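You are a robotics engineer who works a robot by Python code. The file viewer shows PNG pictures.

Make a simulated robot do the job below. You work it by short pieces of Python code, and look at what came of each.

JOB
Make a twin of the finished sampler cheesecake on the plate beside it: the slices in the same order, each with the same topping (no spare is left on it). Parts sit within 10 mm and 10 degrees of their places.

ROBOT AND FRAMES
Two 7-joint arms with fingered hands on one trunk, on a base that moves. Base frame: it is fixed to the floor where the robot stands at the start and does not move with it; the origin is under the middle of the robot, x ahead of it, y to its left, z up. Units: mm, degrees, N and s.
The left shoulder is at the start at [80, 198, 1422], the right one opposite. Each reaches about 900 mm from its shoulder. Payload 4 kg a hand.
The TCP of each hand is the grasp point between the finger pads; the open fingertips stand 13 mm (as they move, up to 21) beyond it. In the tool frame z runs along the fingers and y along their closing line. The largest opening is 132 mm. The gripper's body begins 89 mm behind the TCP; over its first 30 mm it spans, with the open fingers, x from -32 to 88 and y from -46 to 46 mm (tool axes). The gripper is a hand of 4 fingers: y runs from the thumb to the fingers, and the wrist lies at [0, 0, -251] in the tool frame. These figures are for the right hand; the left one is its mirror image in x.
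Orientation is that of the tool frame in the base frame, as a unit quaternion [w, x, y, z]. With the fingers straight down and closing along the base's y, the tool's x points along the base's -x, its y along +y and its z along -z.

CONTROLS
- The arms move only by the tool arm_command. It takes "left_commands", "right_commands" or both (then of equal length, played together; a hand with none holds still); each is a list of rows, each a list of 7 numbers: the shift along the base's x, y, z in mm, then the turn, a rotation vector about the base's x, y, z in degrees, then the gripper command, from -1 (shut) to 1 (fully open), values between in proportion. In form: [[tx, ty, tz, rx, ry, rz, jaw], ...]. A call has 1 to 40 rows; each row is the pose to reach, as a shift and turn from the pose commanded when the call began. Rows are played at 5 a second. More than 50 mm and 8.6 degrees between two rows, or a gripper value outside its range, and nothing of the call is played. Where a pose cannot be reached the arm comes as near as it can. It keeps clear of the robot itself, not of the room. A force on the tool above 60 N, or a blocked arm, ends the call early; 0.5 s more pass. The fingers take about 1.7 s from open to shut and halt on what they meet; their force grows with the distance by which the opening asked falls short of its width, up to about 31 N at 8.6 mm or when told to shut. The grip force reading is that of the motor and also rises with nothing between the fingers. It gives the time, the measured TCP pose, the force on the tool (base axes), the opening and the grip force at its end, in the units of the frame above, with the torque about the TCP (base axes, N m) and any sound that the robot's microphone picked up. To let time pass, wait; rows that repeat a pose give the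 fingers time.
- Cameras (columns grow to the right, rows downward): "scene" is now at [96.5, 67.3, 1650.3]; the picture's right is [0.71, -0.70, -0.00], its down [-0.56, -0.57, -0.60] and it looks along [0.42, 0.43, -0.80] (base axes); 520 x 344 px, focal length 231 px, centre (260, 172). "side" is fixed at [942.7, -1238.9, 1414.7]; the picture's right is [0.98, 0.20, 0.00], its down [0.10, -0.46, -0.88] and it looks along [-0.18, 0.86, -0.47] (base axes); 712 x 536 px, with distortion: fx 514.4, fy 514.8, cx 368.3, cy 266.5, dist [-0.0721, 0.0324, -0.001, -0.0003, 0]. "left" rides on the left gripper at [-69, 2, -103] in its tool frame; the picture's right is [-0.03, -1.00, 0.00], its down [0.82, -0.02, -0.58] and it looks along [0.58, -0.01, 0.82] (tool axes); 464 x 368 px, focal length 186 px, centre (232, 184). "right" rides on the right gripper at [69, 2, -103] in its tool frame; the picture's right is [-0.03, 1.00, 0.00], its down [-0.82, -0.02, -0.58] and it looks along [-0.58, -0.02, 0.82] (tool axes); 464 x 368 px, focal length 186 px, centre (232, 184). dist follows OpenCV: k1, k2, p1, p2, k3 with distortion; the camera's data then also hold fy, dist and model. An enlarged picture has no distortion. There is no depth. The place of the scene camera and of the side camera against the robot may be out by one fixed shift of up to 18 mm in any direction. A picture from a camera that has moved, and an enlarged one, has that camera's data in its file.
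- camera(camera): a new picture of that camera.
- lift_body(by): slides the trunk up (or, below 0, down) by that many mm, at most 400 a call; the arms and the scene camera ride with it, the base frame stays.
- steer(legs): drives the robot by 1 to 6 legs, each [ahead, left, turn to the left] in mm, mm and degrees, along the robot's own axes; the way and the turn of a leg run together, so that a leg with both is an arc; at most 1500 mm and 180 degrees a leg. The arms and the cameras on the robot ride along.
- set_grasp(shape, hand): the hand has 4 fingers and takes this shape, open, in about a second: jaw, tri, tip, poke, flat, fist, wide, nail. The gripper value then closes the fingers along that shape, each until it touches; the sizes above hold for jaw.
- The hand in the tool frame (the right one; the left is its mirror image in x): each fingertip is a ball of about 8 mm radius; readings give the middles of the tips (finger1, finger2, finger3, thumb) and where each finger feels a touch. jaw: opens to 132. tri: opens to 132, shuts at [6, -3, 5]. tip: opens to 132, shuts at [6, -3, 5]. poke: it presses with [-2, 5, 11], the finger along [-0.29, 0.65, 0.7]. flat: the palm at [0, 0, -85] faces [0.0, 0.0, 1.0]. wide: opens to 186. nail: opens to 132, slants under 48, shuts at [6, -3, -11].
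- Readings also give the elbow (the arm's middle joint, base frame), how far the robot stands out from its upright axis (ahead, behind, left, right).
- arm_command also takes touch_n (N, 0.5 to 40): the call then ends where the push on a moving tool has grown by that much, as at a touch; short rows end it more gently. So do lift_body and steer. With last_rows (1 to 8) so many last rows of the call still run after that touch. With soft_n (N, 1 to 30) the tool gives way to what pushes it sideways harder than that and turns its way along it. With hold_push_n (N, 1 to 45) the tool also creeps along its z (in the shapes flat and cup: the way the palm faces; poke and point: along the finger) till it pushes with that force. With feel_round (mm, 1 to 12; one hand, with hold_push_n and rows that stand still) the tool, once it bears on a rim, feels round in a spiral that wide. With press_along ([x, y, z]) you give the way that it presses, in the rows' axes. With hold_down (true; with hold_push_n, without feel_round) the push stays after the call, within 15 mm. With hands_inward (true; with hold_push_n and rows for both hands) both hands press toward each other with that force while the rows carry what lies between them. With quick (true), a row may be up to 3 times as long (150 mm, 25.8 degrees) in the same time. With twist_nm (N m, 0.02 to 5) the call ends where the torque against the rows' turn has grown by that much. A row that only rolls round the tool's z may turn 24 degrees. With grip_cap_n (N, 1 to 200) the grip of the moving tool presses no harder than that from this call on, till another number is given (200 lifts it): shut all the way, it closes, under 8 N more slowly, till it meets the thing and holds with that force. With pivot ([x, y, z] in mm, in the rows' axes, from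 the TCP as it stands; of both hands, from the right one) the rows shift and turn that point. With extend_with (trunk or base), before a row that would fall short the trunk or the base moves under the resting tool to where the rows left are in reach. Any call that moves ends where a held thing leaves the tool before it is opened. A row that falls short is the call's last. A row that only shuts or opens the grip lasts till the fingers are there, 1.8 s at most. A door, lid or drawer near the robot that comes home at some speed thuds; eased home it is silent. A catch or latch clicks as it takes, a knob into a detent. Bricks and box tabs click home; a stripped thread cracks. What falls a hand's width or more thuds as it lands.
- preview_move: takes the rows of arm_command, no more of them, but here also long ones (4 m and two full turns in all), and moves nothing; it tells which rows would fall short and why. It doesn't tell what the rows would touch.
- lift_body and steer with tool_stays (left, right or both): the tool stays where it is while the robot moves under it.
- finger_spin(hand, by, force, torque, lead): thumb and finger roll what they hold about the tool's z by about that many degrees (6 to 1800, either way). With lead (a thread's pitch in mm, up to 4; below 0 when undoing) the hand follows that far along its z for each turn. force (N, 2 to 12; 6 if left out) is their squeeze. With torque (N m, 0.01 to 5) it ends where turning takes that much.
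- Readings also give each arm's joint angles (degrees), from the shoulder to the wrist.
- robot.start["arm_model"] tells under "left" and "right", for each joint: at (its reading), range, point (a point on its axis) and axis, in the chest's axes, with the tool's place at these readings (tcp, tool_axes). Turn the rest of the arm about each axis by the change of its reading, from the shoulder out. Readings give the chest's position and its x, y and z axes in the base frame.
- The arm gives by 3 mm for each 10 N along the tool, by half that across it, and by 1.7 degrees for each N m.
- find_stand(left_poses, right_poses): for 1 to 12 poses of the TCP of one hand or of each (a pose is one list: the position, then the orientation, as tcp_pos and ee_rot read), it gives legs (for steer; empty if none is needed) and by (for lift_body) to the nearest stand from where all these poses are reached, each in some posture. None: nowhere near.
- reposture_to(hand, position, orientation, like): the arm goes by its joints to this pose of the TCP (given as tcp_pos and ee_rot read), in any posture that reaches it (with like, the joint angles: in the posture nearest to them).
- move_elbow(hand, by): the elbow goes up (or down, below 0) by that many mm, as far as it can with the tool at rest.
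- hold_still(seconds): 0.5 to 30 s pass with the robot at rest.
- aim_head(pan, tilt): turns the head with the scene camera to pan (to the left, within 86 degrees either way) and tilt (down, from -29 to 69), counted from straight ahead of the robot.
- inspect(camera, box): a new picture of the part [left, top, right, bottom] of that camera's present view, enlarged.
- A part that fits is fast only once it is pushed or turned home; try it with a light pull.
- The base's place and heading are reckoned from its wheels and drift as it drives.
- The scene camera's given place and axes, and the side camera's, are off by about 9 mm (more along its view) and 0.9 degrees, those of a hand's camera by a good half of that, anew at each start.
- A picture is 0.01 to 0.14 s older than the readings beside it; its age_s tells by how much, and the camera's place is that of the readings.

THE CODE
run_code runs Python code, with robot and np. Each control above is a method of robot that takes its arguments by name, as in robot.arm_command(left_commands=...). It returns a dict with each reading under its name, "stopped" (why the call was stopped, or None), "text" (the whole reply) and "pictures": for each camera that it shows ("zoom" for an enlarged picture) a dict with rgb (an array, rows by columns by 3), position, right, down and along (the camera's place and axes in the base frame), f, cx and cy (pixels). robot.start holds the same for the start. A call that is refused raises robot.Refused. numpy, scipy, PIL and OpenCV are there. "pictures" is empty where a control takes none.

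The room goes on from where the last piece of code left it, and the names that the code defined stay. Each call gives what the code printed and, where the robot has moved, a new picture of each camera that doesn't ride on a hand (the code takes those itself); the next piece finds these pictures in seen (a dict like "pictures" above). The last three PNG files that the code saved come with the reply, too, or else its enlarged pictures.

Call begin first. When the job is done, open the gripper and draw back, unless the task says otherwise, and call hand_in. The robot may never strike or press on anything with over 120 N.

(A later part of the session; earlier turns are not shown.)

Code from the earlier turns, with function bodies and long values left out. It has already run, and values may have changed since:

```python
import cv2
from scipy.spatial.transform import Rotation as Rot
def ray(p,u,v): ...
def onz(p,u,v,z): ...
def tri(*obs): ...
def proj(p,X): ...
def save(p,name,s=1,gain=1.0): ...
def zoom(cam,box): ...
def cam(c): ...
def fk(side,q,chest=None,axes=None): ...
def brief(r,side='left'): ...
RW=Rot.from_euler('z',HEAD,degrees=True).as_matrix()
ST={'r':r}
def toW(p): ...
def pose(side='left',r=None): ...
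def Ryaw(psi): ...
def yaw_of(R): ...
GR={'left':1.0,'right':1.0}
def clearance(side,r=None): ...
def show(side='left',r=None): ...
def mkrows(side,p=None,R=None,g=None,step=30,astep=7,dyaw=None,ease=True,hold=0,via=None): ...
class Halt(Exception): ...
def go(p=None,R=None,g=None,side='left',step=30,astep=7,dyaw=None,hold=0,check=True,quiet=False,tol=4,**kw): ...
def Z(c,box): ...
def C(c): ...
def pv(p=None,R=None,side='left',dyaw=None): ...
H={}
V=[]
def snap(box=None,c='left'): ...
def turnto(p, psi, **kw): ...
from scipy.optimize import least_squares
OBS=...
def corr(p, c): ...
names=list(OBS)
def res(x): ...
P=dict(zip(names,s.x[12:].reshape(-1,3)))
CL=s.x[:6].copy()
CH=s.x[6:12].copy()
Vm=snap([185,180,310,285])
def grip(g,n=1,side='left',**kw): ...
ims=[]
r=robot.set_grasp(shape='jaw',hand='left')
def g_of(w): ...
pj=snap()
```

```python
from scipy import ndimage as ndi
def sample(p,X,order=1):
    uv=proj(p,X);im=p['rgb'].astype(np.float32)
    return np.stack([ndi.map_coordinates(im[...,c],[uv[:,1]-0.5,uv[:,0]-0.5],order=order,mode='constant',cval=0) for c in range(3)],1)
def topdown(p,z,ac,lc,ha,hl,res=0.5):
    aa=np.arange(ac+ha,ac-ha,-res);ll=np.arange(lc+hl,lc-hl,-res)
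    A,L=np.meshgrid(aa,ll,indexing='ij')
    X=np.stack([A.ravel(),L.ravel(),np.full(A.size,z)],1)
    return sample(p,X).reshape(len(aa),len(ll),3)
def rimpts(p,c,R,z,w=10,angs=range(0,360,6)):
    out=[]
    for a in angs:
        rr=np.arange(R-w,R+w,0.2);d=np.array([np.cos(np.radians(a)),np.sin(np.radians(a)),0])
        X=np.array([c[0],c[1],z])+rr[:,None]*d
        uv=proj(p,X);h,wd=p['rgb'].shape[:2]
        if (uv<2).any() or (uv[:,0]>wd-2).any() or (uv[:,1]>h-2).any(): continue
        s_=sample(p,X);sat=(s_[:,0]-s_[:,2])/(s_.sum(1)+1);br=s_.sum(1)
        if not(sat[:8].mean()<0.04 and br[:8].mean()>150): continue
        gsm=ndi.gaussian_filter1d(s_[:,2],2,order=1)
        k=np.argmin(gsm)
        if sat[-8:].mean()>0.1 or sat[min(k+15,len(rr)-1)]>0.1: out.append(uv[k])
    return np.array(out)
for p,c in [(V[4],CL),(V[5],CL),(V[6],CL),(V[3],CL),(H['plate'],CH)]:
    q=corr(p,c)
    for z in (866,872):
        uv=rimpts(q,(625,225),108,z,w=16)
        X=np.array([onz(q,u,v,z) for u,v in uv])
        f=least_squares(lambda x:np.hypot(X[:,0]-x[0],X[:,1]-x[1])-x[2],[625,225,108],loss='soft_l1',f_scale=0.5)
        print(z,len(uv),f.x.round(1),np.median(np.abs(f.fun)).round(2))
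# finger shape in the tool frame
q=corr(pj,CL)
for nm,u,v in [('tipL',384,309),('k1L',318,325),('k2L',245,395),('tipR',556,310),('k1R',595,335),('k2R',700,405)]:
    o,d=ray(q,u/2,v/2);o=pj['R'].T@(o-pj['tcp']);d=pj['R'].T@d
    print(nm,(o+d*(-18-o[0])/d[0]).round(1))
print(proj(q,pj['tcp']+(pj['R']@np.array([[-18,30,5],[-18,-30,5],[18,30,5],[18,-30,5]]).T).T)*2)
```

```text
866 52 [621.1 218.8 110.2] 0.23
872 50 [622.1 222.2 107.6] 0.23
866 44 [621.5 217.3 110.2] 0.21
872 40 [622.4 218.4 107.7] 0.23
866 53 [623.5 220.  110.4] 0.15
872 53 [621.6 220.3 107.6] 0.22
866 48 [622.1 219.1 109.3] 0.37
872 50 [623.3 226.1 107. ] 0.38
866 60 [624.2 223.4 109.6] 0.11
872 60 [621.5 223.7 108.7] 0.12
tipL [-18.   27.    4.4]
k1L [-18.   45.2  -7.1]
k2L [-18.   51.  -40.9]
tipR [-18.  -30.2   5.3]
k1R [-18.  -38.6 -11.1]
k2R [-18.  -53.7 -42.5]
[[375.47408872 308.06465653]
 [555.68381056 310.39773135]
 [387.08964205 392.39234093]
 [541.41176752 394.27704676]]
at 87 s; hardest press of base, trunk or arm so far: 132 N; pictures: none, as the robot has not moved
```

```python
def Rt(psi,axis,deg):
    # yaw psi, then a lean about a W axis
    return Rot.from_rotvec(np.radians(deg)*np.array(axis,float)/np.linalg.norm(axis)).as_matrix()@Ryaw(psi)
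def moveto(p,psi,R=None,**kw):
    d=psi-ST['yaw']
    r=go(p,Ryaw(psi) if R is None else R,dyaw=d,**kw);ST['yaw']=psi;return r
go([620,260,1000],g=1)
VT=[]
moveto([690,470,1010],-180,Rt(-180,[0,1,0],-22),hold=1);VT.append(snap())
moveto([660,560,1000],-180,Rt(-180,[1,0,0],22),hold=1);VT.append(snap())
moveto([670,500,1000],-90,Rt(-90,[1,0,0],-25),hold=1);VT.append(snap())
moveto([720,520,1020],-90,Rt(-90,[0,1,0],-20),hold=1);VT.append(snap())
save(np.vstack([np.hstack([v['rgb'] for v in VT[:2]]),np.hstack([v['rgb'] for v in VT[2:]])]),'l',1.3,1.3)
```

```text
t89.4 left W [ 618.8  259.5 1003.6] yaw -180.0 zax [ 0.002  0.002 -1.   ] F [-0.3  0.5  0.6] open 130.7 gf 0.0 q [-28, -18, 84, 35, 44, -125, -18] clr 221 stop None
t92.0 left W [ 691.   470.3 1010.4] yaw -179.6 zax [ 0.372 -0.002 -0.928] F [ 0.4  1.3 -0.2] open 130.7 gf 0.1 q [2, -33, 77, 62, 33, -101, -60] clr 193 stop None
t93.6 left W [660.6 559.1 999.6] yaw 179.6 zax [ 0.     0.373 -0.928] F [ 0.2  0.  -0.5] open 130.6 gf 0.0 q [1, -18, 76, 43, 21, -124, -52] clr 196 stop None
t98.2 left W [668.9 501.4 999.7] yaw -89.9 zax [ 0.    -0.423 -0.906] F [-0.4  0.5 -0.4] open 130.6 gf 0.0 q [20, -9, 86, 14, 67, -124, 26] clr 188 stop None
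t100.0 left W [ 720.7  519.2 1021.5] yaw -90.1 zax [ 0.341  0.002 -0.94 ] F [0.4 0.1 0. ] open 130.6 gf 0.0 q [9, -26, 87, 45, 36, -104, 24] clr 185 stop None
at 100 s; hardest press of base, trunk or arm so far: 132 N; pictures: scene, side, l.png
```

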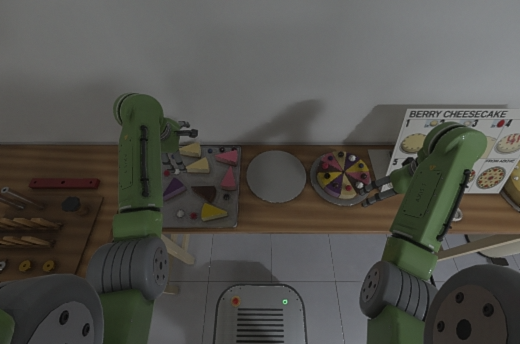

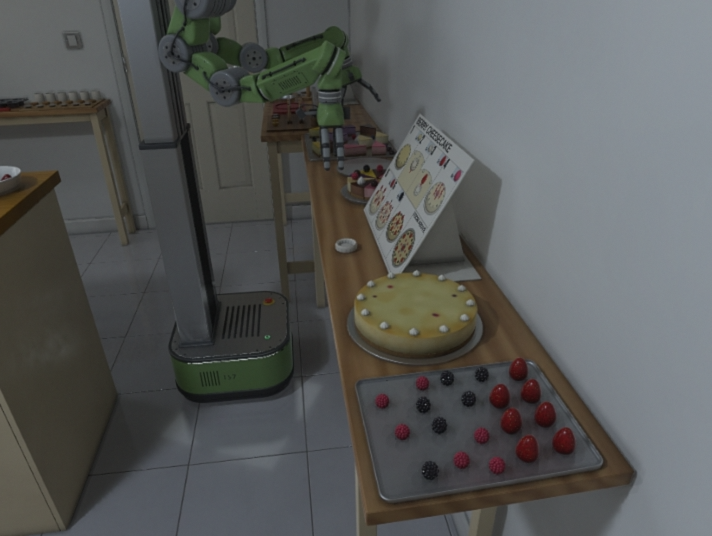

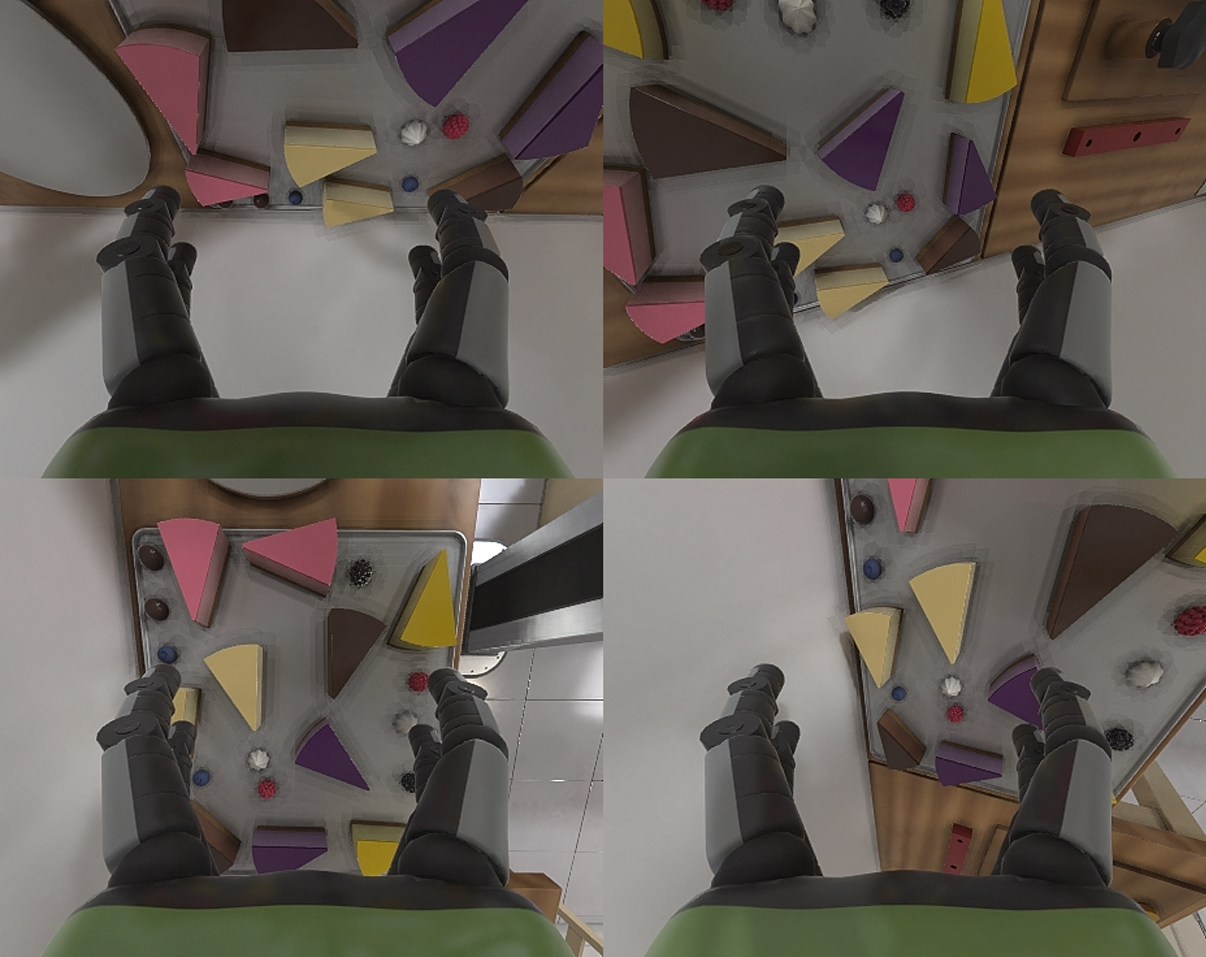

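```python
moveto([640,560,1020],-90)
H['plate2']=Z('scene',[230,135,385,238]);save(H['plate2'],'z',2,1.5)
def fitplate(q,c0,z,w=16,R=109):
    for it in range(2):
        uv=rimpts(q,c0,R,z,w=w)
        X=np.array([onz(q,u,v,z) for u,v in uv])
        f=least_squares(lambda x:np.hypot(X[:,0]-x[0],X[:,1]-x[1])-x[2],[c0[0],c0[1],R],loss='soft_l1',f_scale=0.5)
        c0=f.x[:2];w=8
    return f.x.round(1),len(uv),np.median(np.abs(f.fun)).round(2)
q=corr(H['plate2'],CH)
c0=onz(corr(toW(seen['scene']),CH),277,176,866);print(c0)
print(fitplate(q,c0,866))
a_=topdown(corr(H['model'],CH),904,690,-20,130,130,0.6);b_=topdown(q,904,690,-20,130,130,0.6)
save(np.hstack([a_,b_]),'cmp',1,1.5)
print(ST['r']['text'])
```

```text
t101.8 left W [ 639.8  561.2 1019.4] yaw -89.6 zax [-0.002 -0.001 -1.   ] F [ 0.3 -0.   0. ] open 130.6 gf 0.1 q [15, -23, 93, 35, 50, -134, 35] clr 180 stop None
[703.32702042 205.46071789 866.        ]
(array([708.3, 207.9, 109.6]), 60, np.float64(0.24))
t: 101.8
left_tcp_pos: [404.7, 748.7, 1019.4]
left_ee_rot: [0.0, 0.568, 0.823, -0.001]
left_ft_force: [0.3, 0.1, 0.0]
left_torque: [0.01, -0.01, 0.0]
left_opening: 130.6
left_finger_force: 0.1
left_shape: jaw
left_fingertips: [[-17.7, 74.2, 4.6], [17.4, 74.2, 4.6], [18.2, -74.1, 4.5], [-17.6, -74.2, 4.5]]
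left_joint angles: [14.8, -23.1, 93.4, 35.3, 49.6, -133.6, 34.9]
left_elbow: [152.6, 575.2, 1224.8]
right_tcp_pos: [559.7, 90.0, 1002.1]
right_ee_rot: [-0.001, -0.176, 0.984, 0.0]
right_ft_force: [0.0, 0.0, 0.4]
right_torque: [-0.01, -0.01, -0.03]
right_opening: 131.7
right_finger_force: 0.0
right_shape: jaw
right_fingertips: [[18.7, 74.0, 4.3], [-18.6, 73.5, 5.1], [-17.6, -74.2, 5.4], [18.0, -73.8, 4.8]]
right_joint angles: [28.7, -32.0, 80.3, 63.8, 121.0, 146.5, 2.3]
right_elbow: [264.3, 133.6, 1172.7]
left joints allow a turn about the tool's z of: [230.0, -140.0]
trunk travel left (down, up): [-818.0, 22.0]
robot x, y, heading: [64.2, 302.5, 20.4]
stands out: [560.0, 275.0, 362.0, 452.0]
chest position: [64.1, 299.7, 1401.5]
chest axes: [[0.9376, 0.3477, -0.0016], [-0.3477, 0.9376, 0.0001], [0.0015, 0.0004, 1.0]]
head pan, tilt: [-0.1, 60.1]
hardest press of base, trunk or arm so far: 132 N
stops so far: 1
at 102 s; hardest press of base, trunk or arm so far: 132 N; pictures: scene, side, z.png, cmp.png
```

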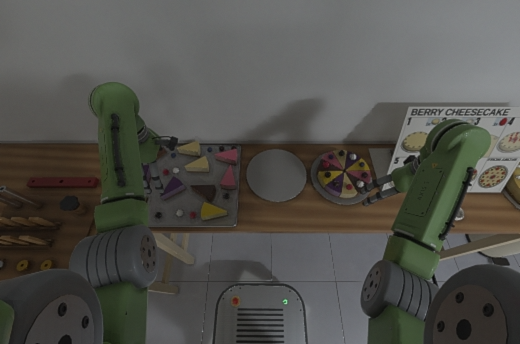

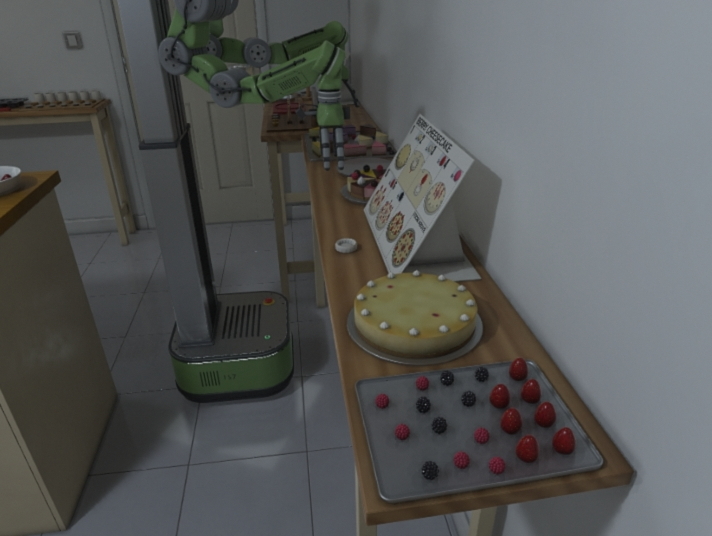

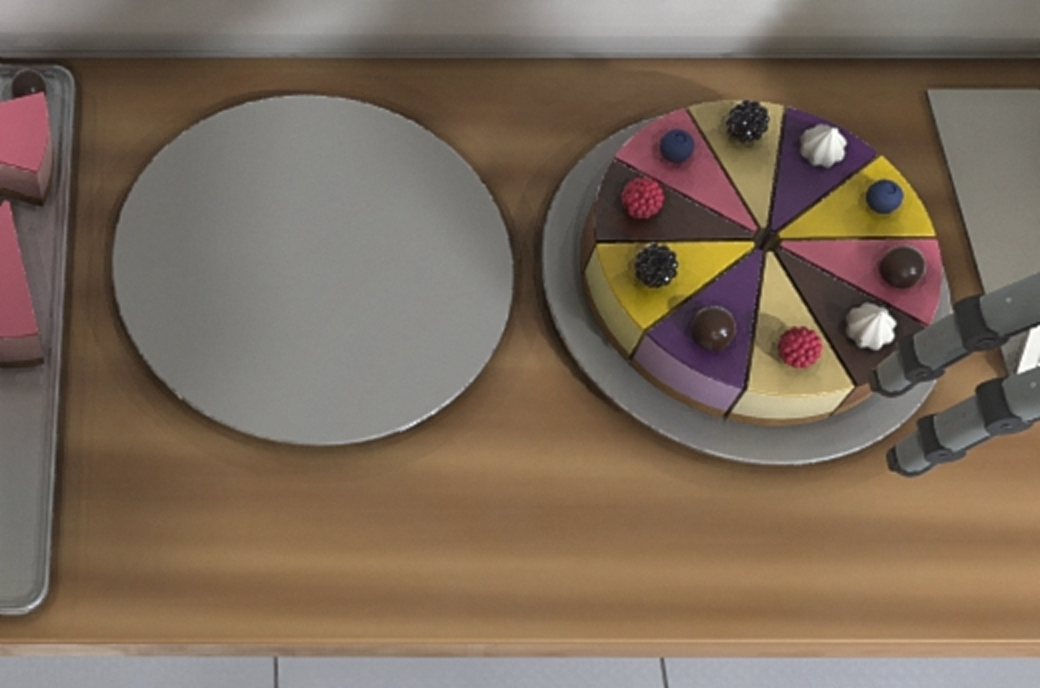

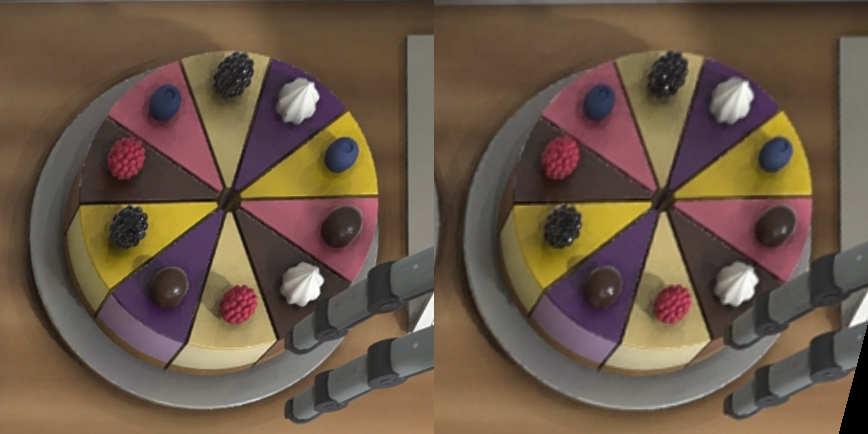

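```python
def slice_from(t,a,b):
    m=(np.array(a)+np.array(b))[:2]/2-np.array(t)[:2]
    return np.array([t[0],t[1],np.degrees(np.arctan2(m[1],m[0]))])
qh=corr(H['tray'],CH)
SL={k:slice_from(P[k+'_t'],P[k+'_1'],P[k+'_2']) for k in ('cB','cA','vB','yA','yB')}
for k,pts in {'bA':[(318,71),(169,90),(194,161)],'bB':[(501,331),(662,328),(624,421)],'pA':[(663,124),(807,86),(798,165)],'pB':[(771,195),(700,323),(802,330)]}.items():
    SL[k]=slice_from(*[onz(qh,u/2,v/2,898.5) for u,v in pts])
SL['vA']=slice_from(*[onz(corr(V[1],CL),u/2,v/2,898.5) for u,v in [(488,374),(390,369),(413,414)]])
GEO=dict(L=81.5,h=18.2,z=898.5,gl=1.5)
def outline(sp,L,h):
    # points and outward normals, kinds 0,1 (sides) and 2 (arc)
    th=np.radians(sp[2]);hh=np.radians(h);o=[]
    for k,sg in ((0,1),(1,-1)):
        d=np.array([np.cos(th+sg*hh),np.sin(th+sg*hh)]);n=sg*np.array([-d[1],d[0]])
        for s_ in np.arange(16,L-4,4): o.append((sp[:2]+d*s_,n,k))
    for a in np.linspace(-hh*0.8,hh*0.8,10):
        d=np.array([np.cos(th+a),np.sin(th+a)]);o.append((sp[:2]+d*L,d,2))
    return o
def lab(x): return cv2.cvtColor((x[None]/255.).astype(np.float32),cv2.COLOR_RGB2Lab)[0]
def colour_ok(k,c):
    L_,a,b=c;k=k[0]
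    return {'c':b>15 and b<50 and L_>35,'y':b>40,'p':a>20 and b>-8,'v':a>10 and b<-8,'b':L_<32 and a>1.5 and a<14 and b>-2}[k]
def edges(q,k,sp,z=None,w=3.5):
    z=GEO['z'] if z is None else z
    out=[];hh,wd=q['rgb'].shape[:2];tt=np.arange(-w-1,w+1.01,0.2)
    for p_,n,kind in outline(sp,GEO['L'],GEO['h']):
        X=np.c_[p_+tt[:,None]*n,np.full(len(tt),z)]
        if ((X-q['position'])@q['along']).min()<20: continue
        uv=proj(q,X)
        if (uv<2).any() or (uv[:,0]>wd-2).any() or (uv[:,1]>hh-2).any(): continue
        c=lab(sample(q,X));ref=c[:4].mean(0)
        if not colour_ok(k,ref): continue
        dd=np.linalg.norm((c-ref)*[0.6,1,1],axis=1);top=dd[-12:].mean()
        if top<9: continue
        i=np.argmax(dd>top/2)
        if i<5 or i>len(tt)-6: continue
        f=(top/2-dd[i-1])/(dd[i]-dd[i-1]);front=(q['position'][:2]-p_)@n>0
        out.append((*(uv[i-1]+f*(uv[i]-uv[i-1])),kind,front))
    return np.array(out).reshape(-1,4)
def backp(q,uv,z):
    d=q['along']+((uv[:,0]-q['cx'])/q['f'])[:,None]*q['right']+((uv[:,1]-q['cy'])/q['f'])[:,None]*q['down']
    return q['position']+d*((z-q['position'][2])/d[:,2])[:,None]
def eres(q,E,sp,L,h,z,gl):
    X=backp(q,E[:,:2],z-gl*E[:,3])[:,:2]-sp[:2];th=np.radians(sp[2]);hh=np.radians(h)
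    n0=np.array([-np.sin(th+hh),np.cos(th+hh)]);n1=-np.array([-np.sin(th-hh),np.cos(th-hh)])
    return np.where(E[:,2]==0,X@n0,np.where(E[:,2]==1,X@n1,np.linalg.norm(X,axis=1)-L))
LV=V[:5]+[V[6]]+VT;ALL=LV+[H['tray']];ks=list(SL)
x=np.r_[CL,CH,GEO['L'],GEO['h'],GEO['z'],GEO['gl'],np.array([SL[k] for k in ks]).ravel()]
for it,w in enumerate((5,4,3)):
    qs=[corr(v,x[:6]) for v in LV]+[corr(H['tray'],x[6:12])]
    ED=[(i,j,edges(q,k,x[16+3*j:19+3*j],w=w)) for i,q in enumerate(qs) for j,k in enumerate(ks)];ED=[e for e in ED if len(e[2])>5]
    def res(x):
        qs=[corr(v,x[:6]) for v in LV]+[corr(H['tray'],x[6:12])]
        return np.r_[np.concatenate([eres(qs[i],E,x[16+3*j:19+3*j],*x[12:16]) for i,j,E in ED]),x[:3]/3,x[3:6]/0.4,x[6:9]/7,x[9:12]/0.6]
    s=least_squares(res,x,loss='soft_l1',f_scale=0.5);x=s.x
    GEO.update(L=x[12],h=x[13],z=x[14],gl=x[15])
    print(x[:16].round(2),len(s.fun),np.median(np.abs(s.fun)).round(2))
CL2=x[:6].copy();CH2=x[6:12].copy()
for j,k in enumerate(ks): print(k,SL[k].round(1),x[16+3*j:19+3*j].round(1),sum(len(e[2]) for e in ED if e[1]==j));SL[k]=x[16+3*j:19+3*j].copy()
```

```text
[ 5.6000e-01 -1.4500e+00 -9.7200e+00  1.0000e-02 -7.1000e-01  5.5000e-01
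 -1.3500e+00 -5.5600e+00  1.8660e+01  8.0000e-02 -4.4000e-01 -3.8000e-01
  8.6270e+01  1.7940e+01  9.0108e+02  3.6000e-01] 1938 0.3
[ 3.2000e-01 -1.2700e+00 -1.0140e+01  3.0000e-02 -6.6000e-01  5.4000e-01
 -2.1000e+00 -4.6100e+00  1.7320e+01  1.5000e-01 -3.7000e-01 -3.8000e-01
  8.6320e+01  1.7880e+01  9.0145e+02  7.4000e-01] 2047 0.29
[ 3.3000e-01 -1.3000e+00 -1.0220e+01  2.0000e-02 -6.6000e-01  5.4000e-01
 -2.9300e+00 -4.8400e+00  1.6750e+01  1.4000e-01 -3.1000e-01 -3.8000e-01
  8.6100e+01  1.7890e+01  9.0155e+02  5.6000e-01] 1922 0.26
cB [714.9 535.5 -73.5] [715.2 539.2 -74.3] 375
cA [794.4 576.6 -80.1] [796.4 581.4 -82.8] 285
vB [600.9 596.6 -39. ] [596.5 598.8 -38.6] 232
yA [529.  660.1  14. ] [523.8 658.9  14.5] 82
yB [549.9 373.8  85.3] [548.4 367.3  85.3] 25
bA [802.  629.4 118.8] [804.5 624.5 117.8] 82
bB [ 642.8  503.5 -107.2] [ 641.3  506.7 -105.6] 145
pA [768.7 434.5 -89.9] [769.4 437.3 -90.2] 337
pB [724.1 372.6 176.4] [727.9 370.8 176.7] 299
vA [641.9 665.8  15.8] [637.  663.9  17.1] 48
at 102 s; hardest press of base, trunk or arm so far: 132 N; pictures: none, as the robot has not moved
```

```python
np.set_printoptions(suppress=True,linewidth=160)
CL,CH=CL2,CH2
qm=corr(Vm,CL);qh=corr(H['model'],CH)
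cen,e=tri((qm,461/2,461/2),(qh,529/2,286/2));print('centre',cen.round(1),e)
MT={0:((724,497),(502,116)),36:((692,386),(401,151)),72:((565,326),(352,226)),108:((388,330),(370,325)),144:((251,384),(453,415)),180:((210,492),(576,442)),216:((266,566),(678,412)),252:((385,617),(723,327)),288:((527,620),(699,224)),324:((651,566),(611,150))}
for k,(a_,b_) in MT.items():
    X,e=tri((qm,a_[0]/2,a_[1]/2),(qh,b_[0]/2,b_[1]/2));d=X-cen
    print(k,'r %.1f ang %.1f dz %.1f'%(np.hypot(*d[:2]),np.degrees(np.arctan2(d[1],d[0]))%360,d[2]),e)
for nm,a_,b_ in [('c90',(478,220),(284,290)),('c54',(696,267),(313,169)),('c126',(256,270),(355,418)),('c162',(140,398),(500,503)),('c18',(797,395),(417,96))]:
    X,e=tri((qm,a_[0]/2,a_[1]/2),(qh,b_[0]/2,b_[1]/2));d=X-cen
    print(nm,'r %.1f ang %.1f z %.1f'%(np.hypot(*d[:2]),np.degrees(np.arctan2(d[1],d[0]))%360,X[2]),e)
for p,c in [(V[4],CL),(V[5],CL),(V[6],CL),(H['plate'],CH)]:
    print([fitplate(corr(p,c),(622,220),z)[0] for z in (867,869,871)])
print('new',fitplate(corr(H['plate2'],CH),(708,208),869))
vs=[corr(v,CL) for v in V[:3]]+[corr(H['tray'],CH)]
for n in names[:10]:
    P[n],e=tri(*[(vs[i],o[0]/2,o[1]/2) for i,o in enumerate(OBS[n]) if o]);print(n,P[n].round(1),e)
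# table back edge and wall
q=corr(V[4],CL);print([onz(q,u/2,v/2,861).round() for u,v in [(760,190),(770,190),(782,190)]])
q=corr(V[2],CL);print([onz(q,u/2,v/2,861).round() for u,v in [(100,443),(100,452),(850,449),(850,458)]])
save(topdown(corr(V[4],CL),861,790,330,110,130,0.3),'z',1,1.4)
```

```text
centre [696.1 -27.7 912.5] [0.3, 0.3]
0 r 67.0 ang 1.7 dz 11.2 [0.7, 0.7]
36 r 67.0 ang 37.3 dz 7.5 [0.4, 0.4]
72 r 66.6 ang 73.1 dz 9.6 [0.4, 0.4]
108 r 66.6 ang 109.2 dz 10.7 [0.6, 0.6]
144 r 66.3 ang 145.7 dz 5.8 [0.6, 0.6]
180 r 66.4 ang 182.0 dz 8.7 [0.5, 0.5]
216 r 67.1 ang 218.2 dz 4.9 [0.4, 0.4]
252 r 66.8 ang 253.5 dz 5.9 [0.9, 0.9]
288 r 67.5 ang 289.6 dz 7.0 [0.5, 0.5]
324 r 67.2 ang 325.4 dz 5.6 [0.4, 0.4]
c90 r 88.8 ang 91.4 z 913.3 [0.7, 0.7]
c54 r 87.8 ang 54.3 z 910.1 [0.3, 0.3]
c126 r 87.4 ang 127.3 z 911.4 [0.4, 0.4]
c162 r 87.6 ang 164.5 z 911.3 [1.1, 1.1]
c18 r 88.3 ang 18.5 z 911.9 [0.6, 0.6]
[array([620.9, 218.6, 111.4]), array([621.2, 219.7, 110.6]), array([621.5, 220.9, 109.7])]
[array([621. , 218.3, 111.6]), array([621.3, 218.7, 110.8]), array([621.6, 219. , 109.9])]
[array([623. , 219.7, 111.8]), array([622.4, 219.8, 110.9]), array([621.8, 220. , 110. ])]
[array([623.9, 220.9, 110.1]), array([623.1, 221. , 109.9]), array([622.2, 221.2, 109.6])]
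new (array([707.5, 205.5, 109.9]), 60, np.float64(0.13))
rasp1 [710.  611.1 871. ] [0.2, 0.8, 0.5, 0.9]
ros1 [719.9 576.9 868.1] [0.7, 1.2, 0.5, 0.9]
blue1 [785.8 598.8 869.4] [0.6, 1.3, 0.3, 0.6]
blue2 [812.6 461.3 870.3] [0.4, 1.4, 1.1, 0.9]
rasp2 [546.4 486.5 872. ] [1.0, 1.8, 1.2, 1.2]
ros2 [554.3 531.9 869.1] [0.4, 1.5, 1.2, 1.2]
black1 [544.2 600.7 872.8] [0.2, 1.0, 1.0, 0.9]
black2 [614.9 381.9 872.6] [0.5, 1.1, 0.9]
choc1 [819.9 416.6 869.5] [0.8, 1.0, 0.6]
choc2 [820.4 368.9 871.3] [0.0, 0.0]
[array([852., 323., 861.]), array([858., 323., 861.]), array([866., 323., 861.])]
[array([848., 118., 861.]), array([863., 110., 861.]), array([847., 960., 861.]), array([862., 969., 861.])]
at 102 s; hardest press of base, trunk or arm so far: 132 N; pictures: z.png
```

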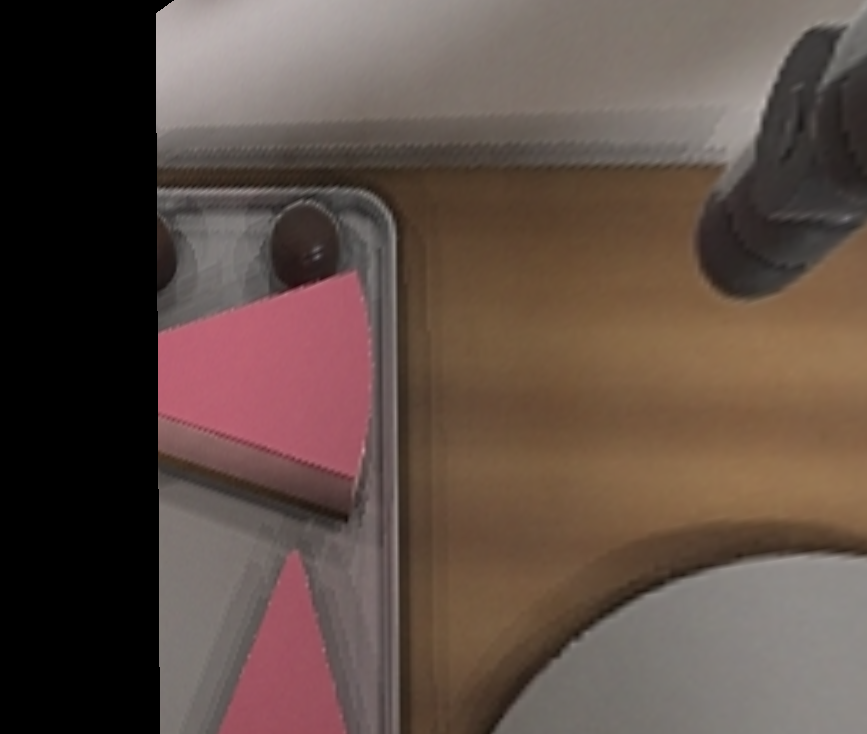

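```python
moveto([660,300,1000],-180,g=g_of(70))
moveto([707,205,930],-180)
go([707,205,893],step=12)
go([707,205,880],step=2.5,touch_n=2.0)
rows=[[0,0,0,0,0,0,GR['left']]]*3+[list(RW@np.array([-42,14,0])*k/10)+[0,0,0,GR['left']] for k in range(1,11)]+[list(RW@np.array([-42,14,0]))+[0,0,0,GR['left']]]*2
r=robot.arm_command(left_commands=rows,hold_push_n=6);ST['r']=r;show()
p=pose()[0];go([p[0],p[1],910],step=8)
go([640,225,1010],g=1)
pp=snap();save(pp,'l',2,1.3)
print(fitplate(corr(pp,CL),(665,219),871,w=20))
```

```text
t105.2 left W [658.7 299.1 999.3] yaw 179.8 zax [-0.002 -0.002 -1.   ] F [-0.9  0.1 -0.1] open 69.3 gf 0.1 q [-21, -10, 77, 38, 50, -134, -20] clr 207 stop None
t107.2 left W [708.6 204.7 930.1] yaw 179.9 zax [-0.002  0.002 -1.   ] F [ 0.1 -0.4 -0.6] open 69.3 gf 0.0 q [-28, 18, 48, 26, 37, -113, -25] clr 171 stop None
t108.6 left W [707.  205.9 892.9] yaw 179.9 zax [-0.002  0.002 -1.   ] F [-0.   0.5  0.5] open 69.3 gf 0.1 q [-29, 20, 42, 26, 33, -106, -28] clr 169 stop None
t110.4 left W [706.3 203.6 887.6] yaw 179.8 zax [ 0.002  0.002 -1.   ] F [-0.4  0.3  1.2] open 70.0 gf 0.0 q [-29, 21, 40, 26, 33, -104, -29] clr 168 stop stopped in row 6 (left hand): the force on the tool changed by as much as was asked; the commanded pose now lies on the row's line, as far along as the tool got
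  >> left_touch: [[-19.1, 43.5, 15.0], [18.2, 43.8, 14.9], -, -]
  >> stopped in row 6 (left hand): the force on the tool changed by as much as was asked; the commanded pose now lies on the row's line, as far along as the tool got
t113.9 left W [666.1 216.5 885.7] yaw 179.8 zax [ 0.005 -0.005 -1.   ] F [ 1.1 -1.   6.5] open 70.1 gf 0.1 q [-30, 6, 52, 33, 35, -109, -26] clr 188 stop None
  >> left_touch: [[-20.1, 43.8, 15.5], -, [17.0, -45.1, 15.6], -]
t115.6 left W [663.2 218.2 907.1] yaw 179.8 zax [ 0.     0.002 -1.   ] F [-0.1 -0.8 -0.5] open 69.9 gf 0.1 q [-30, 4, 56, 33, 37, -113, -23] clr 191 stop None
t115.6 left W [663.2 218.2 907.1] yaw 179.8 zax [ 0.     0.002 -1.   ] F [-0.1 -0.8 -0.5] open 69.9 gf 0.1 q [-30, 4, 56, 33, 37, -113, -23] clr 191 stop None
Traceback (most recent call last):
  File "code24", line 8, in <module>
    p=pose()[0];go([p[0],p[1],910],step=8)
                ~~^^^^^^^^^^^^^^^^^^^^^^^^
  File "code9", line 53, in go
    if p is not None and np.linalg.norm(pose(side)[0]-p)>tol: show(side);raise Halt('short')
                                                                         ^^^^^^^^^^^^^^^^^^^
Halt: short
at 116 s; hardest press of base, trunk or arm so far: 132 N; pictures: scene, side
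```

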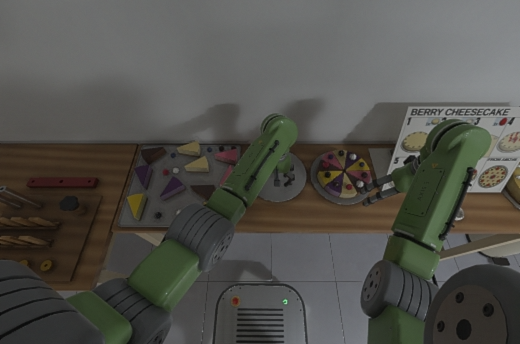

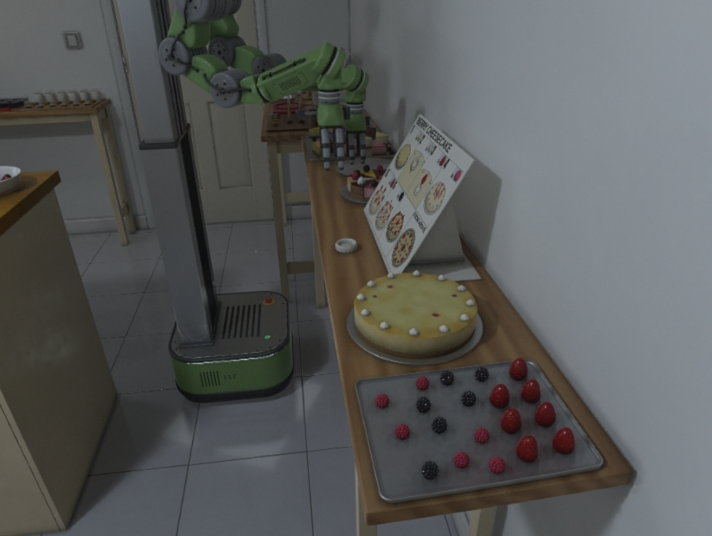

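```python
go([640,225,1010],g=g_of(100))
pp=snap();save(pp,'l',2,1.3)
print(fitplate(corr(pp,CL),(665,219),871,w=20))
```

```text
t117.2 left W [ 641.7  225.3 1009.9] yaw 179.8 zax [ 0.     0.002 -1.   ] F [ 1.4 -0.3  0.2] open 98.5 gf 0.1 q [-30, -6, 78, 33, 49, -133, -11] clr 205 stop None
(array([706.6, 205.9, 109.6]), 52, np.float64(0.18))
at 117 s; hardest press of base, trunk or arm so far: 132 N; pictures: scene, side, l.png
```

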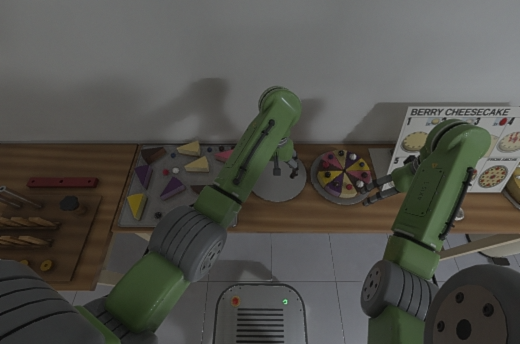

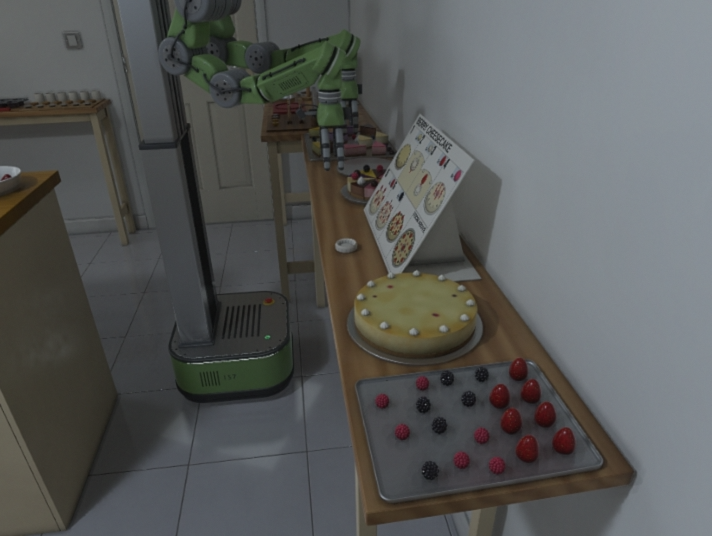

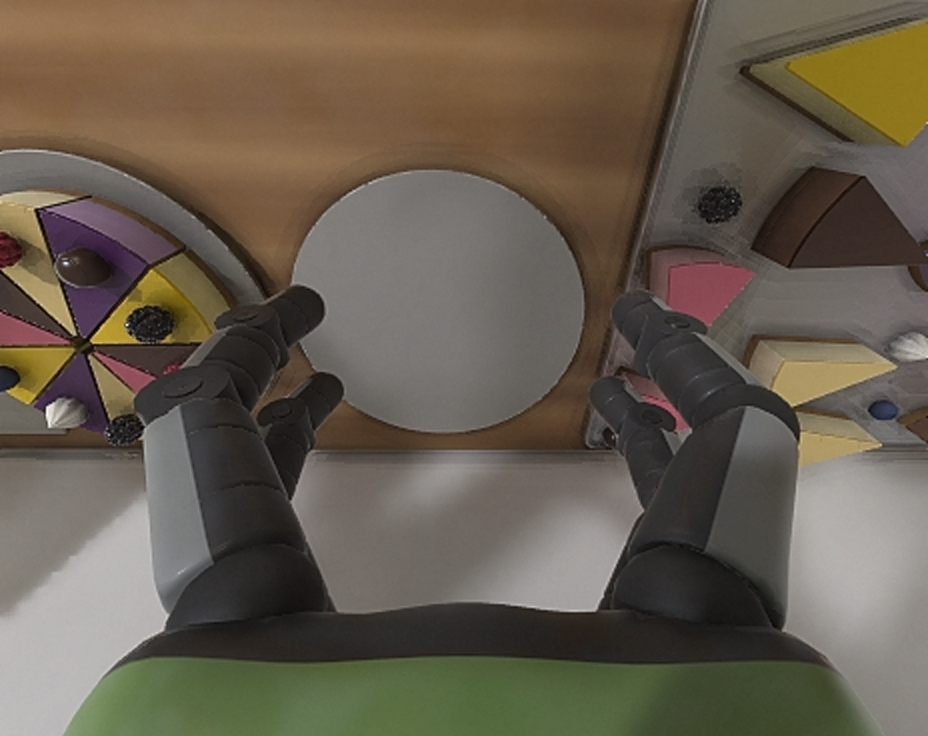

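```python
PC=np.array([706.6,205.9]);ZP=871.3
def tool_pt(p,u,v,xp):
    q=corr(p,CL);o,d=ray(q,u/2,v/2);o=p['R'].T@(o-p['tcp']);d=p['R'].T@d
    return (o+d*(xp-o[0])/d[0]).round(1)
for nm,p,pts in [('132',V[2],[(250,308,-18),(218,318,-27),(190,385,-29),(683,312,-18),(716,324,-27),(158,560,-29),(212,560,-29),(310,560,-29)]),('98',pp,[(300,308,-18),(245,317,-27),(178,388,-29),(637,312,-18),(680,322,-27)]),('46',pj,[(384,309,-18),(322,314,-27),(235,375,-29),(556,310,-18),(603,320,-27),(172,560,-29),(222,555,-29),(315,555,-29)])]:
    print(nm,[tool_pt(p,*t).tolist() for t in pts])
z=Z('side',[300,20,400,180]);save(z,'z',1.5,1.6)
z=Z('scene',[235,80,325,200]);save(z,'z2',2,1.6)
```

```text
132 [[-18.0, 73.2, 3.5], [-27.0, 67.5, -20.7], [-29.0, 55.0, -52.8], [-18.0, -74.9, 3.7], [-27.0, -68.8, -21.4], [-29.0, 37.9, -87.8], [-29.0, 31.3, -87.7], [-29.0, 19.2, -87.6]]
98 [[-18.0, 58.1, 8.5], [-27.0, 62.7, -15.6], [-29.0, 59.0, -50.3], [-18.0, -59.9, 8.1], [-27.0, -60.5, -15.9]]
46 [[-18.0, 27.9, 3.8], [-27.0, 40.3, -18.0], [-29.0, 47.9, -49.7], [-18.0, -31.1, 4.8], [-27.0, -38.0, -19.4], [-29.0, 36.3, -87.9], [-29.0, 30.5, -87.2], [-29.0, 19.0, -87.0]]
at 117 s; hardest press of base, trunk or arm so far: 132 N; pictures: z.png, z2.png
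```

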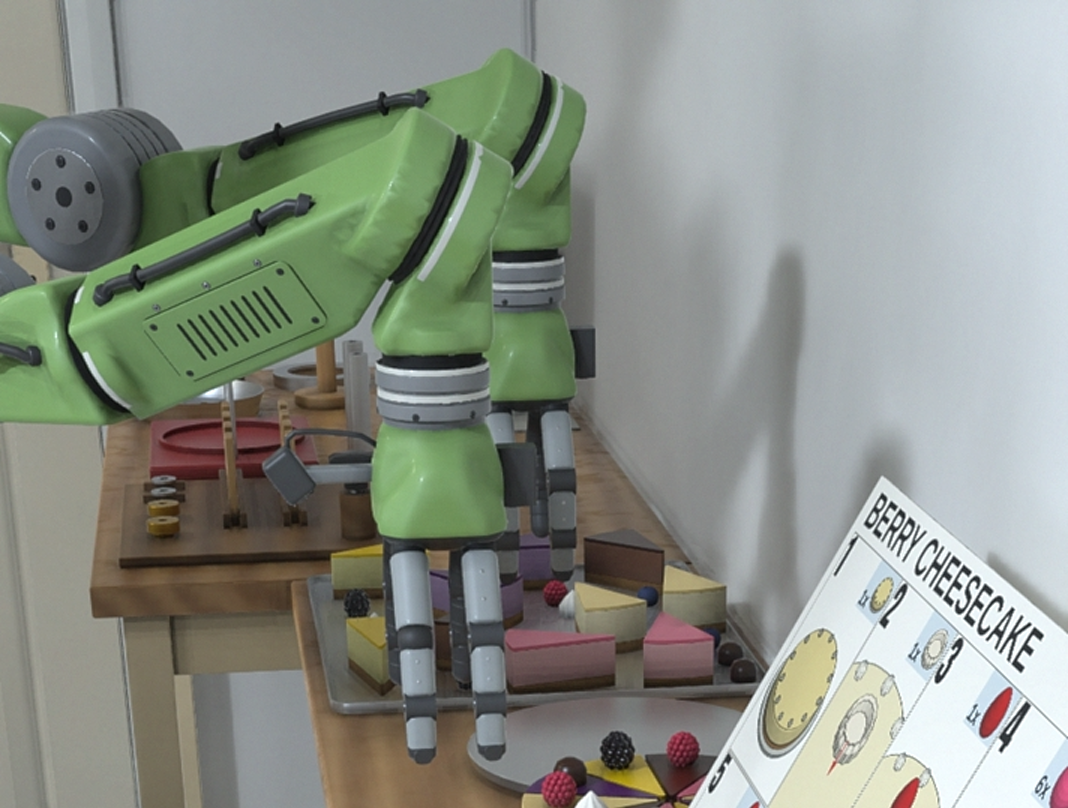

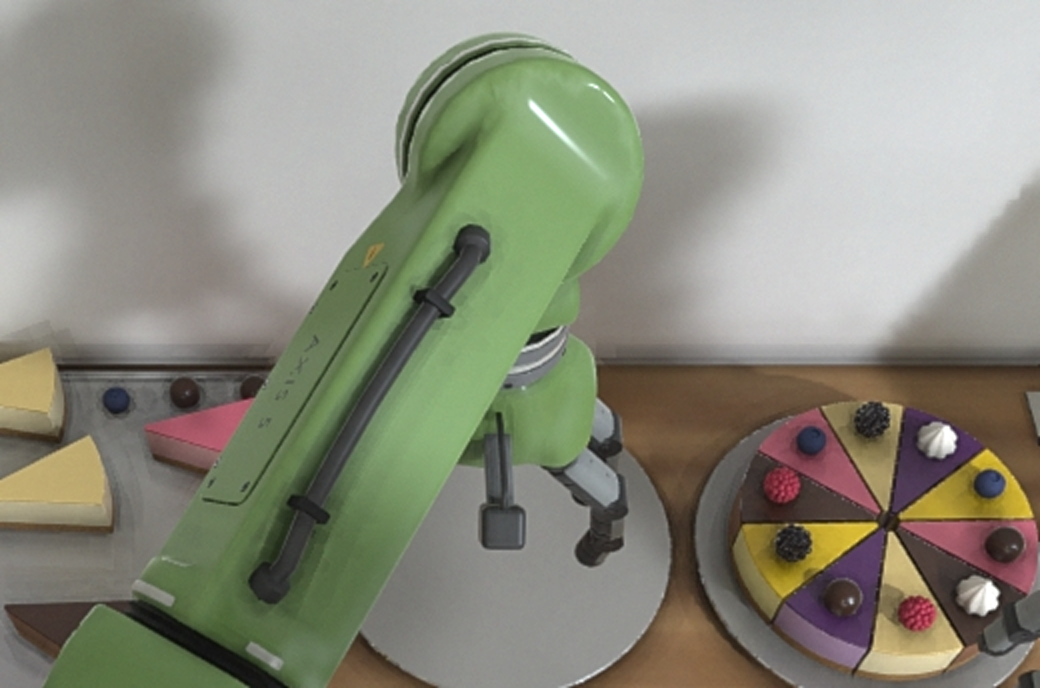

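```python
ZT=901.6; ZC=911.5; HS=40.0; TH0=1.5
GEO.update(L=86.1,h=17.9,gl=0.5)
def edges(q,k,sp,z=None,w=3.5):
    z=GEO['z'] if z is None else z
    out=[];hh,wd=q['rgb'].shape[:2];tt=np.arange(-w-1,w+1.01,0.2);refs=[]
    for p_,n,kind in outline(sp,GEO['L'],GEO['h']):
        X=np.c_[p_+tt[:,None]*n,np.full(len(tt),z)]
        if ((X-q['position'])@q['along']).min()<20: continue
        uv=proj(q,X)
        if (uv<2).any() or (uv[:,0]>wd-2).any() or (uv[:,1]>hh-2).any(): continue
        c=lab(sample(q,X));ref=c[:4].mean(0)
        if np.hypot(ref[1],ref[2])<(3 if k[0]=='b' else 12): continue
        dd=np.linalg.norm((c-ref)*[0.6,1,1],axis=1);top=dd[-12:].mean()
        if top<(5 if k[0]=='b' else 8): continue
        i=np.argmax(dd>top/2)
        if i<5 or i>len(tt)-6: continue
        f=(top/2-dd[i-1])/(dd[i]-dd[i-1]);front=(q['position'][:2]-p_)@n>0
        out.append((*(uv[i-1]+f*(uv[i]-uv[i-1])),kind,front));refs.append(ref)
    out=np.array(out).reshape(-1,4)
    if len(out):
        refs=np.array(refs);out=out[np.linalg.norm((refs-np.median(refs,0))*[0.5,1,1],axis=1)<8]
    return out
def fitslice(qs,k,sp,z,ws=(5,3.5,2.5)):
    if isinstance(qs,dict): qs=[qs]
    sp=np.array(sp,float);s0=sp.copy()
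    for w in ws:
        Es=[edges(q,k,sp,z,w) for q in qs]
        if sum(map(len,Es))<8: return sp,[0,0,0],9
        f=least_squares(lambda x:np.r_[np.concatenate([eres(q,E,x,GEO['L'],GEO['h'],z,GEO['gl']) for q,E in zip(qs,Es)]),(x-s0)*0.02],sp,loss='soft_l1',f_scale=0.3);sp=f.x
    E=np.vstack(Es)
    return sp,[int((E[:,2]==i).sum()) for i in range(3)],round(float(np.median(np.abs(f.fun[:-3]))),2)
for k in SL:
    sp,n,e=fitslice([corr(v,CL) for v in LV],k,SL[k],ZT);print(k,sp.round(1),n,e);SL[k]=sp
def udir(th): return np.array([np.cos(np.radians(th)),np.sin(np.radians(th)),0])
def spoly(sp):
    o=np.array(sp[:2]);return np.array([o+udir(sp[2]-17.9)[:2]*4]+[o+udir(sp[2]+a)[:2]*86.1 for a in np.linspace(-17.9,17.9,5)]+[o+udir(sp[2]+17.9)[:2]*4])
def sd_poly(X,Pg,zt):
    A=Pg;B=np.roll(Pg,-1,0);d=B-A;rel=X[:,None,:2]-A[None]
    t=np.clip((rel*d).sum(2)/(d*d).sum(1),0,1);dist=np.linalg.norm(rel-t[...,None]*d,axis=2).min(1)
    ins=((d[None,:,0]*rel[...,1]-d[None,:,1]*rel[...,0])>=0).all(1);dist=np.where(ins,-dist,dist);dz=X[:,2]-zt
    return np.where((dist>0)&(dz>0),np.hypot(dist,dz),np.maximum(dist,dz))
def sd_cyl(X,c,R,zt):
    dist=np.hypot(X[:,0]-c[0],X[:,1]-c[1])-R;dz=X[:,2]-zt
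    return np.where((dist>0)&(dz>0),np.hypot(dist,dz),np.maximum(dist,dz))
def handsph(w):
    ty=w/2+8;k1=np.interp(w,[0,46,98,132],[24,40,62,69]);k2=np.interp(w,[0,46,98,132],[42,49,59,58]);k1z=np.interp(w,[0,46],[-13,-18])
    o=[]
    for x in(-18,18):
        for sg in(-1,1):
            ch=np.array([[ty,7,8.3],[ty,5,8.3],[k1,k1z,10.5],[k2,-50,11.5],[29,-88,11.5]])
            for i in range(4):
                for f in np.linspace(0,1,5,endpoint=False) if i else [0]:
                    y,z_,r_=ch[i]+f*(ch[i+1]-ch[i]);o.append([x,sg*y,z_,r_])
    for x in(-17,17):
        for y in(-30,0,30):
            for z_ in(-103,-130): o.append([x,y,z_,18])
    o+=[[35,0,-112,18],[35,0,-128,18],[-75,0,-112,20],[-50,0,-112,10],[0,0,-160,33],[0,0,-200,35],[0,0,-250,45],[0,0,-290,52]]
    return np.array(o,float)
MC=np.array([696.1,-27.7])
ON={k:('tray',SL[k]) for k in SL}
TOP={n:P[n].copy() for n in names[:10]}
def clear(p,R,w,skip=(),on=None,top=None):
    S_=handsph(w);X=p+S_[:,:3]@R.T;r_=S_[:,3];o={}
    o['wall']=(850-X[:,0]-r_).min();o['floor']=(X[:,2]-r_-862).min()
    o['plate']=(sd_cyl(X,PC,110,ZP)-r_).min();o['model']=(sd_cyl(X,MC,89,912)-r_).min()
    o['mtop']=min((np.linalg.norm(X-(np.r_[MC,923]+udir(TH0+36*i)*67),axis=1)-r_-13).min() for i in range(10))
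    for k,(wh,sp) in (on or ON).items():
        if k not in skip: o[k]=(sd_poly(X,spoly(sp),ZT if wh=='tray' else ZC)-r_).min()
    for k,c in (TOP if top is None else top).items():
        if k not in skip: o[k]=(np.linalg.norm(X-c,axis=1)-r_-12).min()
    return [(k,round(float(v),1)) for k,v in sorted(o.items(),key=lambda t:t[1])[:3]]
def gpose(sp,ztop,s=66,dep=12,lean=15,roll=0,flip=False):
    # TCP pose so that one finger pair stands at s along the slice, dep under its top; lean>0 tips the hand toward the slice's point
    u=udir(sp[2]);v=np.cross([0,0,1],u);psi=sp[2]+(0 if flip else 180)
    R=Rot.from_rotvec(u*np.radians(roll)).as_matrix()@Rot.from_rotvec(-v*np.radians(lean)).as_matrix()@Ryaw(psi)
    c=np.r_[sp[:2],ztop-dep]+u*s
    return c-R@np.array([18 if flip else -18,0,5]),R,psi
def wof(s): return 2*(s*np.tan(np.radians(17.9))+8.41)-16
for k in SL:
    for lean,roll in [(15,0)]+([(15,-15),(15,15)] if k in('cA','bA','pA') else []):
        p,R,psi=gpose(SL[k],ZT,lean=lean,roll=roll);print(k,lean,roll,p.round(),round((psi+330)%360-330),clear(p,R,wof(66)+13,skip=(k,)))
def slot(i,d=0): th=TH0+36*i;return np.r_[PC+udir(th)[:2]*(3+d),th]
on={f's{i}':('plate',slot(i,0.5)) for i in range(0,10,2)}
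for i in range(10):
    for d in ([0] if i%2==0 else [18,22,26]):
        p,R,psi=gpose(slot(i,d),ZC,s=68,lean=15);print(i,d,clear(p,R,wof(68)+6,skip=(f's{i}',),on=on))
```

```text
cB [715.2 539.2 -74.3] [145, 117, 70] 0.24
cA [796.3 581.4 -82.8] [122, 70, 68] 0.24
vB [596.6 598.9 -38.7] [113, 78, 70] 0.36
yA [523.4 658.7  14.8] [56, 76, 46] 0.35
yB [548.7 367.3  85.5] [89, 93, 59] 0.38
bA [804.8 625.  118.3] [17, 75, 45] 0.45
bB [ 641.5  506.8 -105.6] [71, 93, 58] 0.4
pA [769.5 437.3 -90.2] [116, 112, 70] 0.28
pB [727.8 370.9 176.8] [99, 121, 48] 0.31
vA [636.6 663.7  17.4] [63, 9, 45] 0.45
cB 15 0 [737. 460. 899.] -254 [('cA', 0.6), ('pA', 10.9), ('floor', 17.4)]
cA 15 0 [807. 500. 899.] -263 [('wall', -19.3), ('cB', 4.2), ('floor', 17.4)]
cA 15 -15 [809. 500. 899.] -263 [('wall', -73.6), ('floor', 8.1), ('cB', 8.6)]
cA 15 15 [804. 500. 899.] -263 [('cB', -4.2), ('wall', -3.2), ('floor', 8.1)]
vB 15 0 [661. 548. 899.] -219 [('bB', 0.9), ('floor', 17.4), ('ros1', 18.1)]
yA 15 0 [603. 680. 899.] -165 [('vA', 8.9), ('floor', 17.4), ('vB', 25.5)]
yB 15 0 [555. 449. 899.] -94 [('bB', -2.4), ('floor', 17.4), ('rasp2', 18.9)]
bA 15 0 [766. 697. 899.] -62 [('wall', -3.5), ('vA', -1.4), ('floor', 17.4)]
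bA 15 -15 [764. 696. 899.] -62 [('vA', -9.8), ('floor', 8.1), ('wall', 26.9)]
bA 15 15 [768. 698. 899.] -62 [('wall', -69.5), ('vA', 4.2), ('floor', 8.1)]
bB 15 0 [619. 428. 899.] -286 [('pB', -10.0), ('yB', -1.7), ('floor', 17.4)]
pA 15 0 [769. 355. 899.] -270 [('pB', -4.6), ('choc2', 2.0), ('floor', 17.4)]
pA 15 -15 [772. 355. 899.] -270 [('wall', -46.4), ('choc2', -2.1), ('pB', 1.1)]
pA 15 15 [767. 355. 899.] -270 [('pB', -7.0), ('floor', 8.1), ('choc2', 10.0)]
pB 15 0 [646. 376. 899.] -3 [('bB', -1.5), ('floor', 17.4), ('black2', 21.4)]
vA 15 0 [715. 688. 899.] -163 [('bA', 9.0), ('floor', 17.4), ('rasp1', 21.1)]
0 0 [('plate', 18.0), ('s2', 20.4), ('s8', 20.4)]
1 18 [('s2', -5.0), ('s0', -5.0), ('wall', 13.9)]
1 22 [('s2', -1.4), ('s0', -1.4), ('wall', 10.7)]
1 26 [('s2', 2.3), ('s0', 2.3), ('wall', 7.5)]
2 0 [('plate', 18.0), ('s0', 20.4), ('s4', 20.4)]
3 18 [('s2', -5.0), ('s4', -5.0), ('plate', 18.0)]
3 22 [('s2', -1.4), ('s4', -1.4), ('plate', 18.0)]
3 26 [('s2', 2.3), ('s4', 2.3), ('plate', 18.0)]
4 0 [('plate', 18.0), ('s2', 20.4), ('s6', 20.4)]
5 18 [('s6', -5.0), ('s4', -5.0), ('plate', 18.0)]
5 22 [('s4', -1.4), ('s6', -1.4), ('plate', 18.0)]
5 26 [('s6', 2.3), ('s4', 2.3), ('plate', 18.0)]
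6 0 [('plate', 18.0), ('s4', 20.4), ('s8', 20.4)]
7 18 [('s8', -5.0), ('s6', -5.0), ('model', 7.9)]
7 22 [('s6', -1.4), ('s8', -1.4), ('model', 4.0)]
7 26 [('model', 0.1), ('s8', 2.3), ('s6', 2.3)]
8 0 [('plate', 18.0), ('s6', 20.4), ('s0', 20.4)]
9 18 [('s8', -5.0), ('s0', -5.0), ('wall', 12.0)]
9 22 [('s8', -1.4), ('s0', -1.4), ('wall', 8.7)]
9 26 [('s8', 2.3), ('s0', 2.3), ('wall', 5.4)]
at 117 s; hardest press of base, trunk or arm so far: 132 N; pictures: none, as the robot has not moved
```

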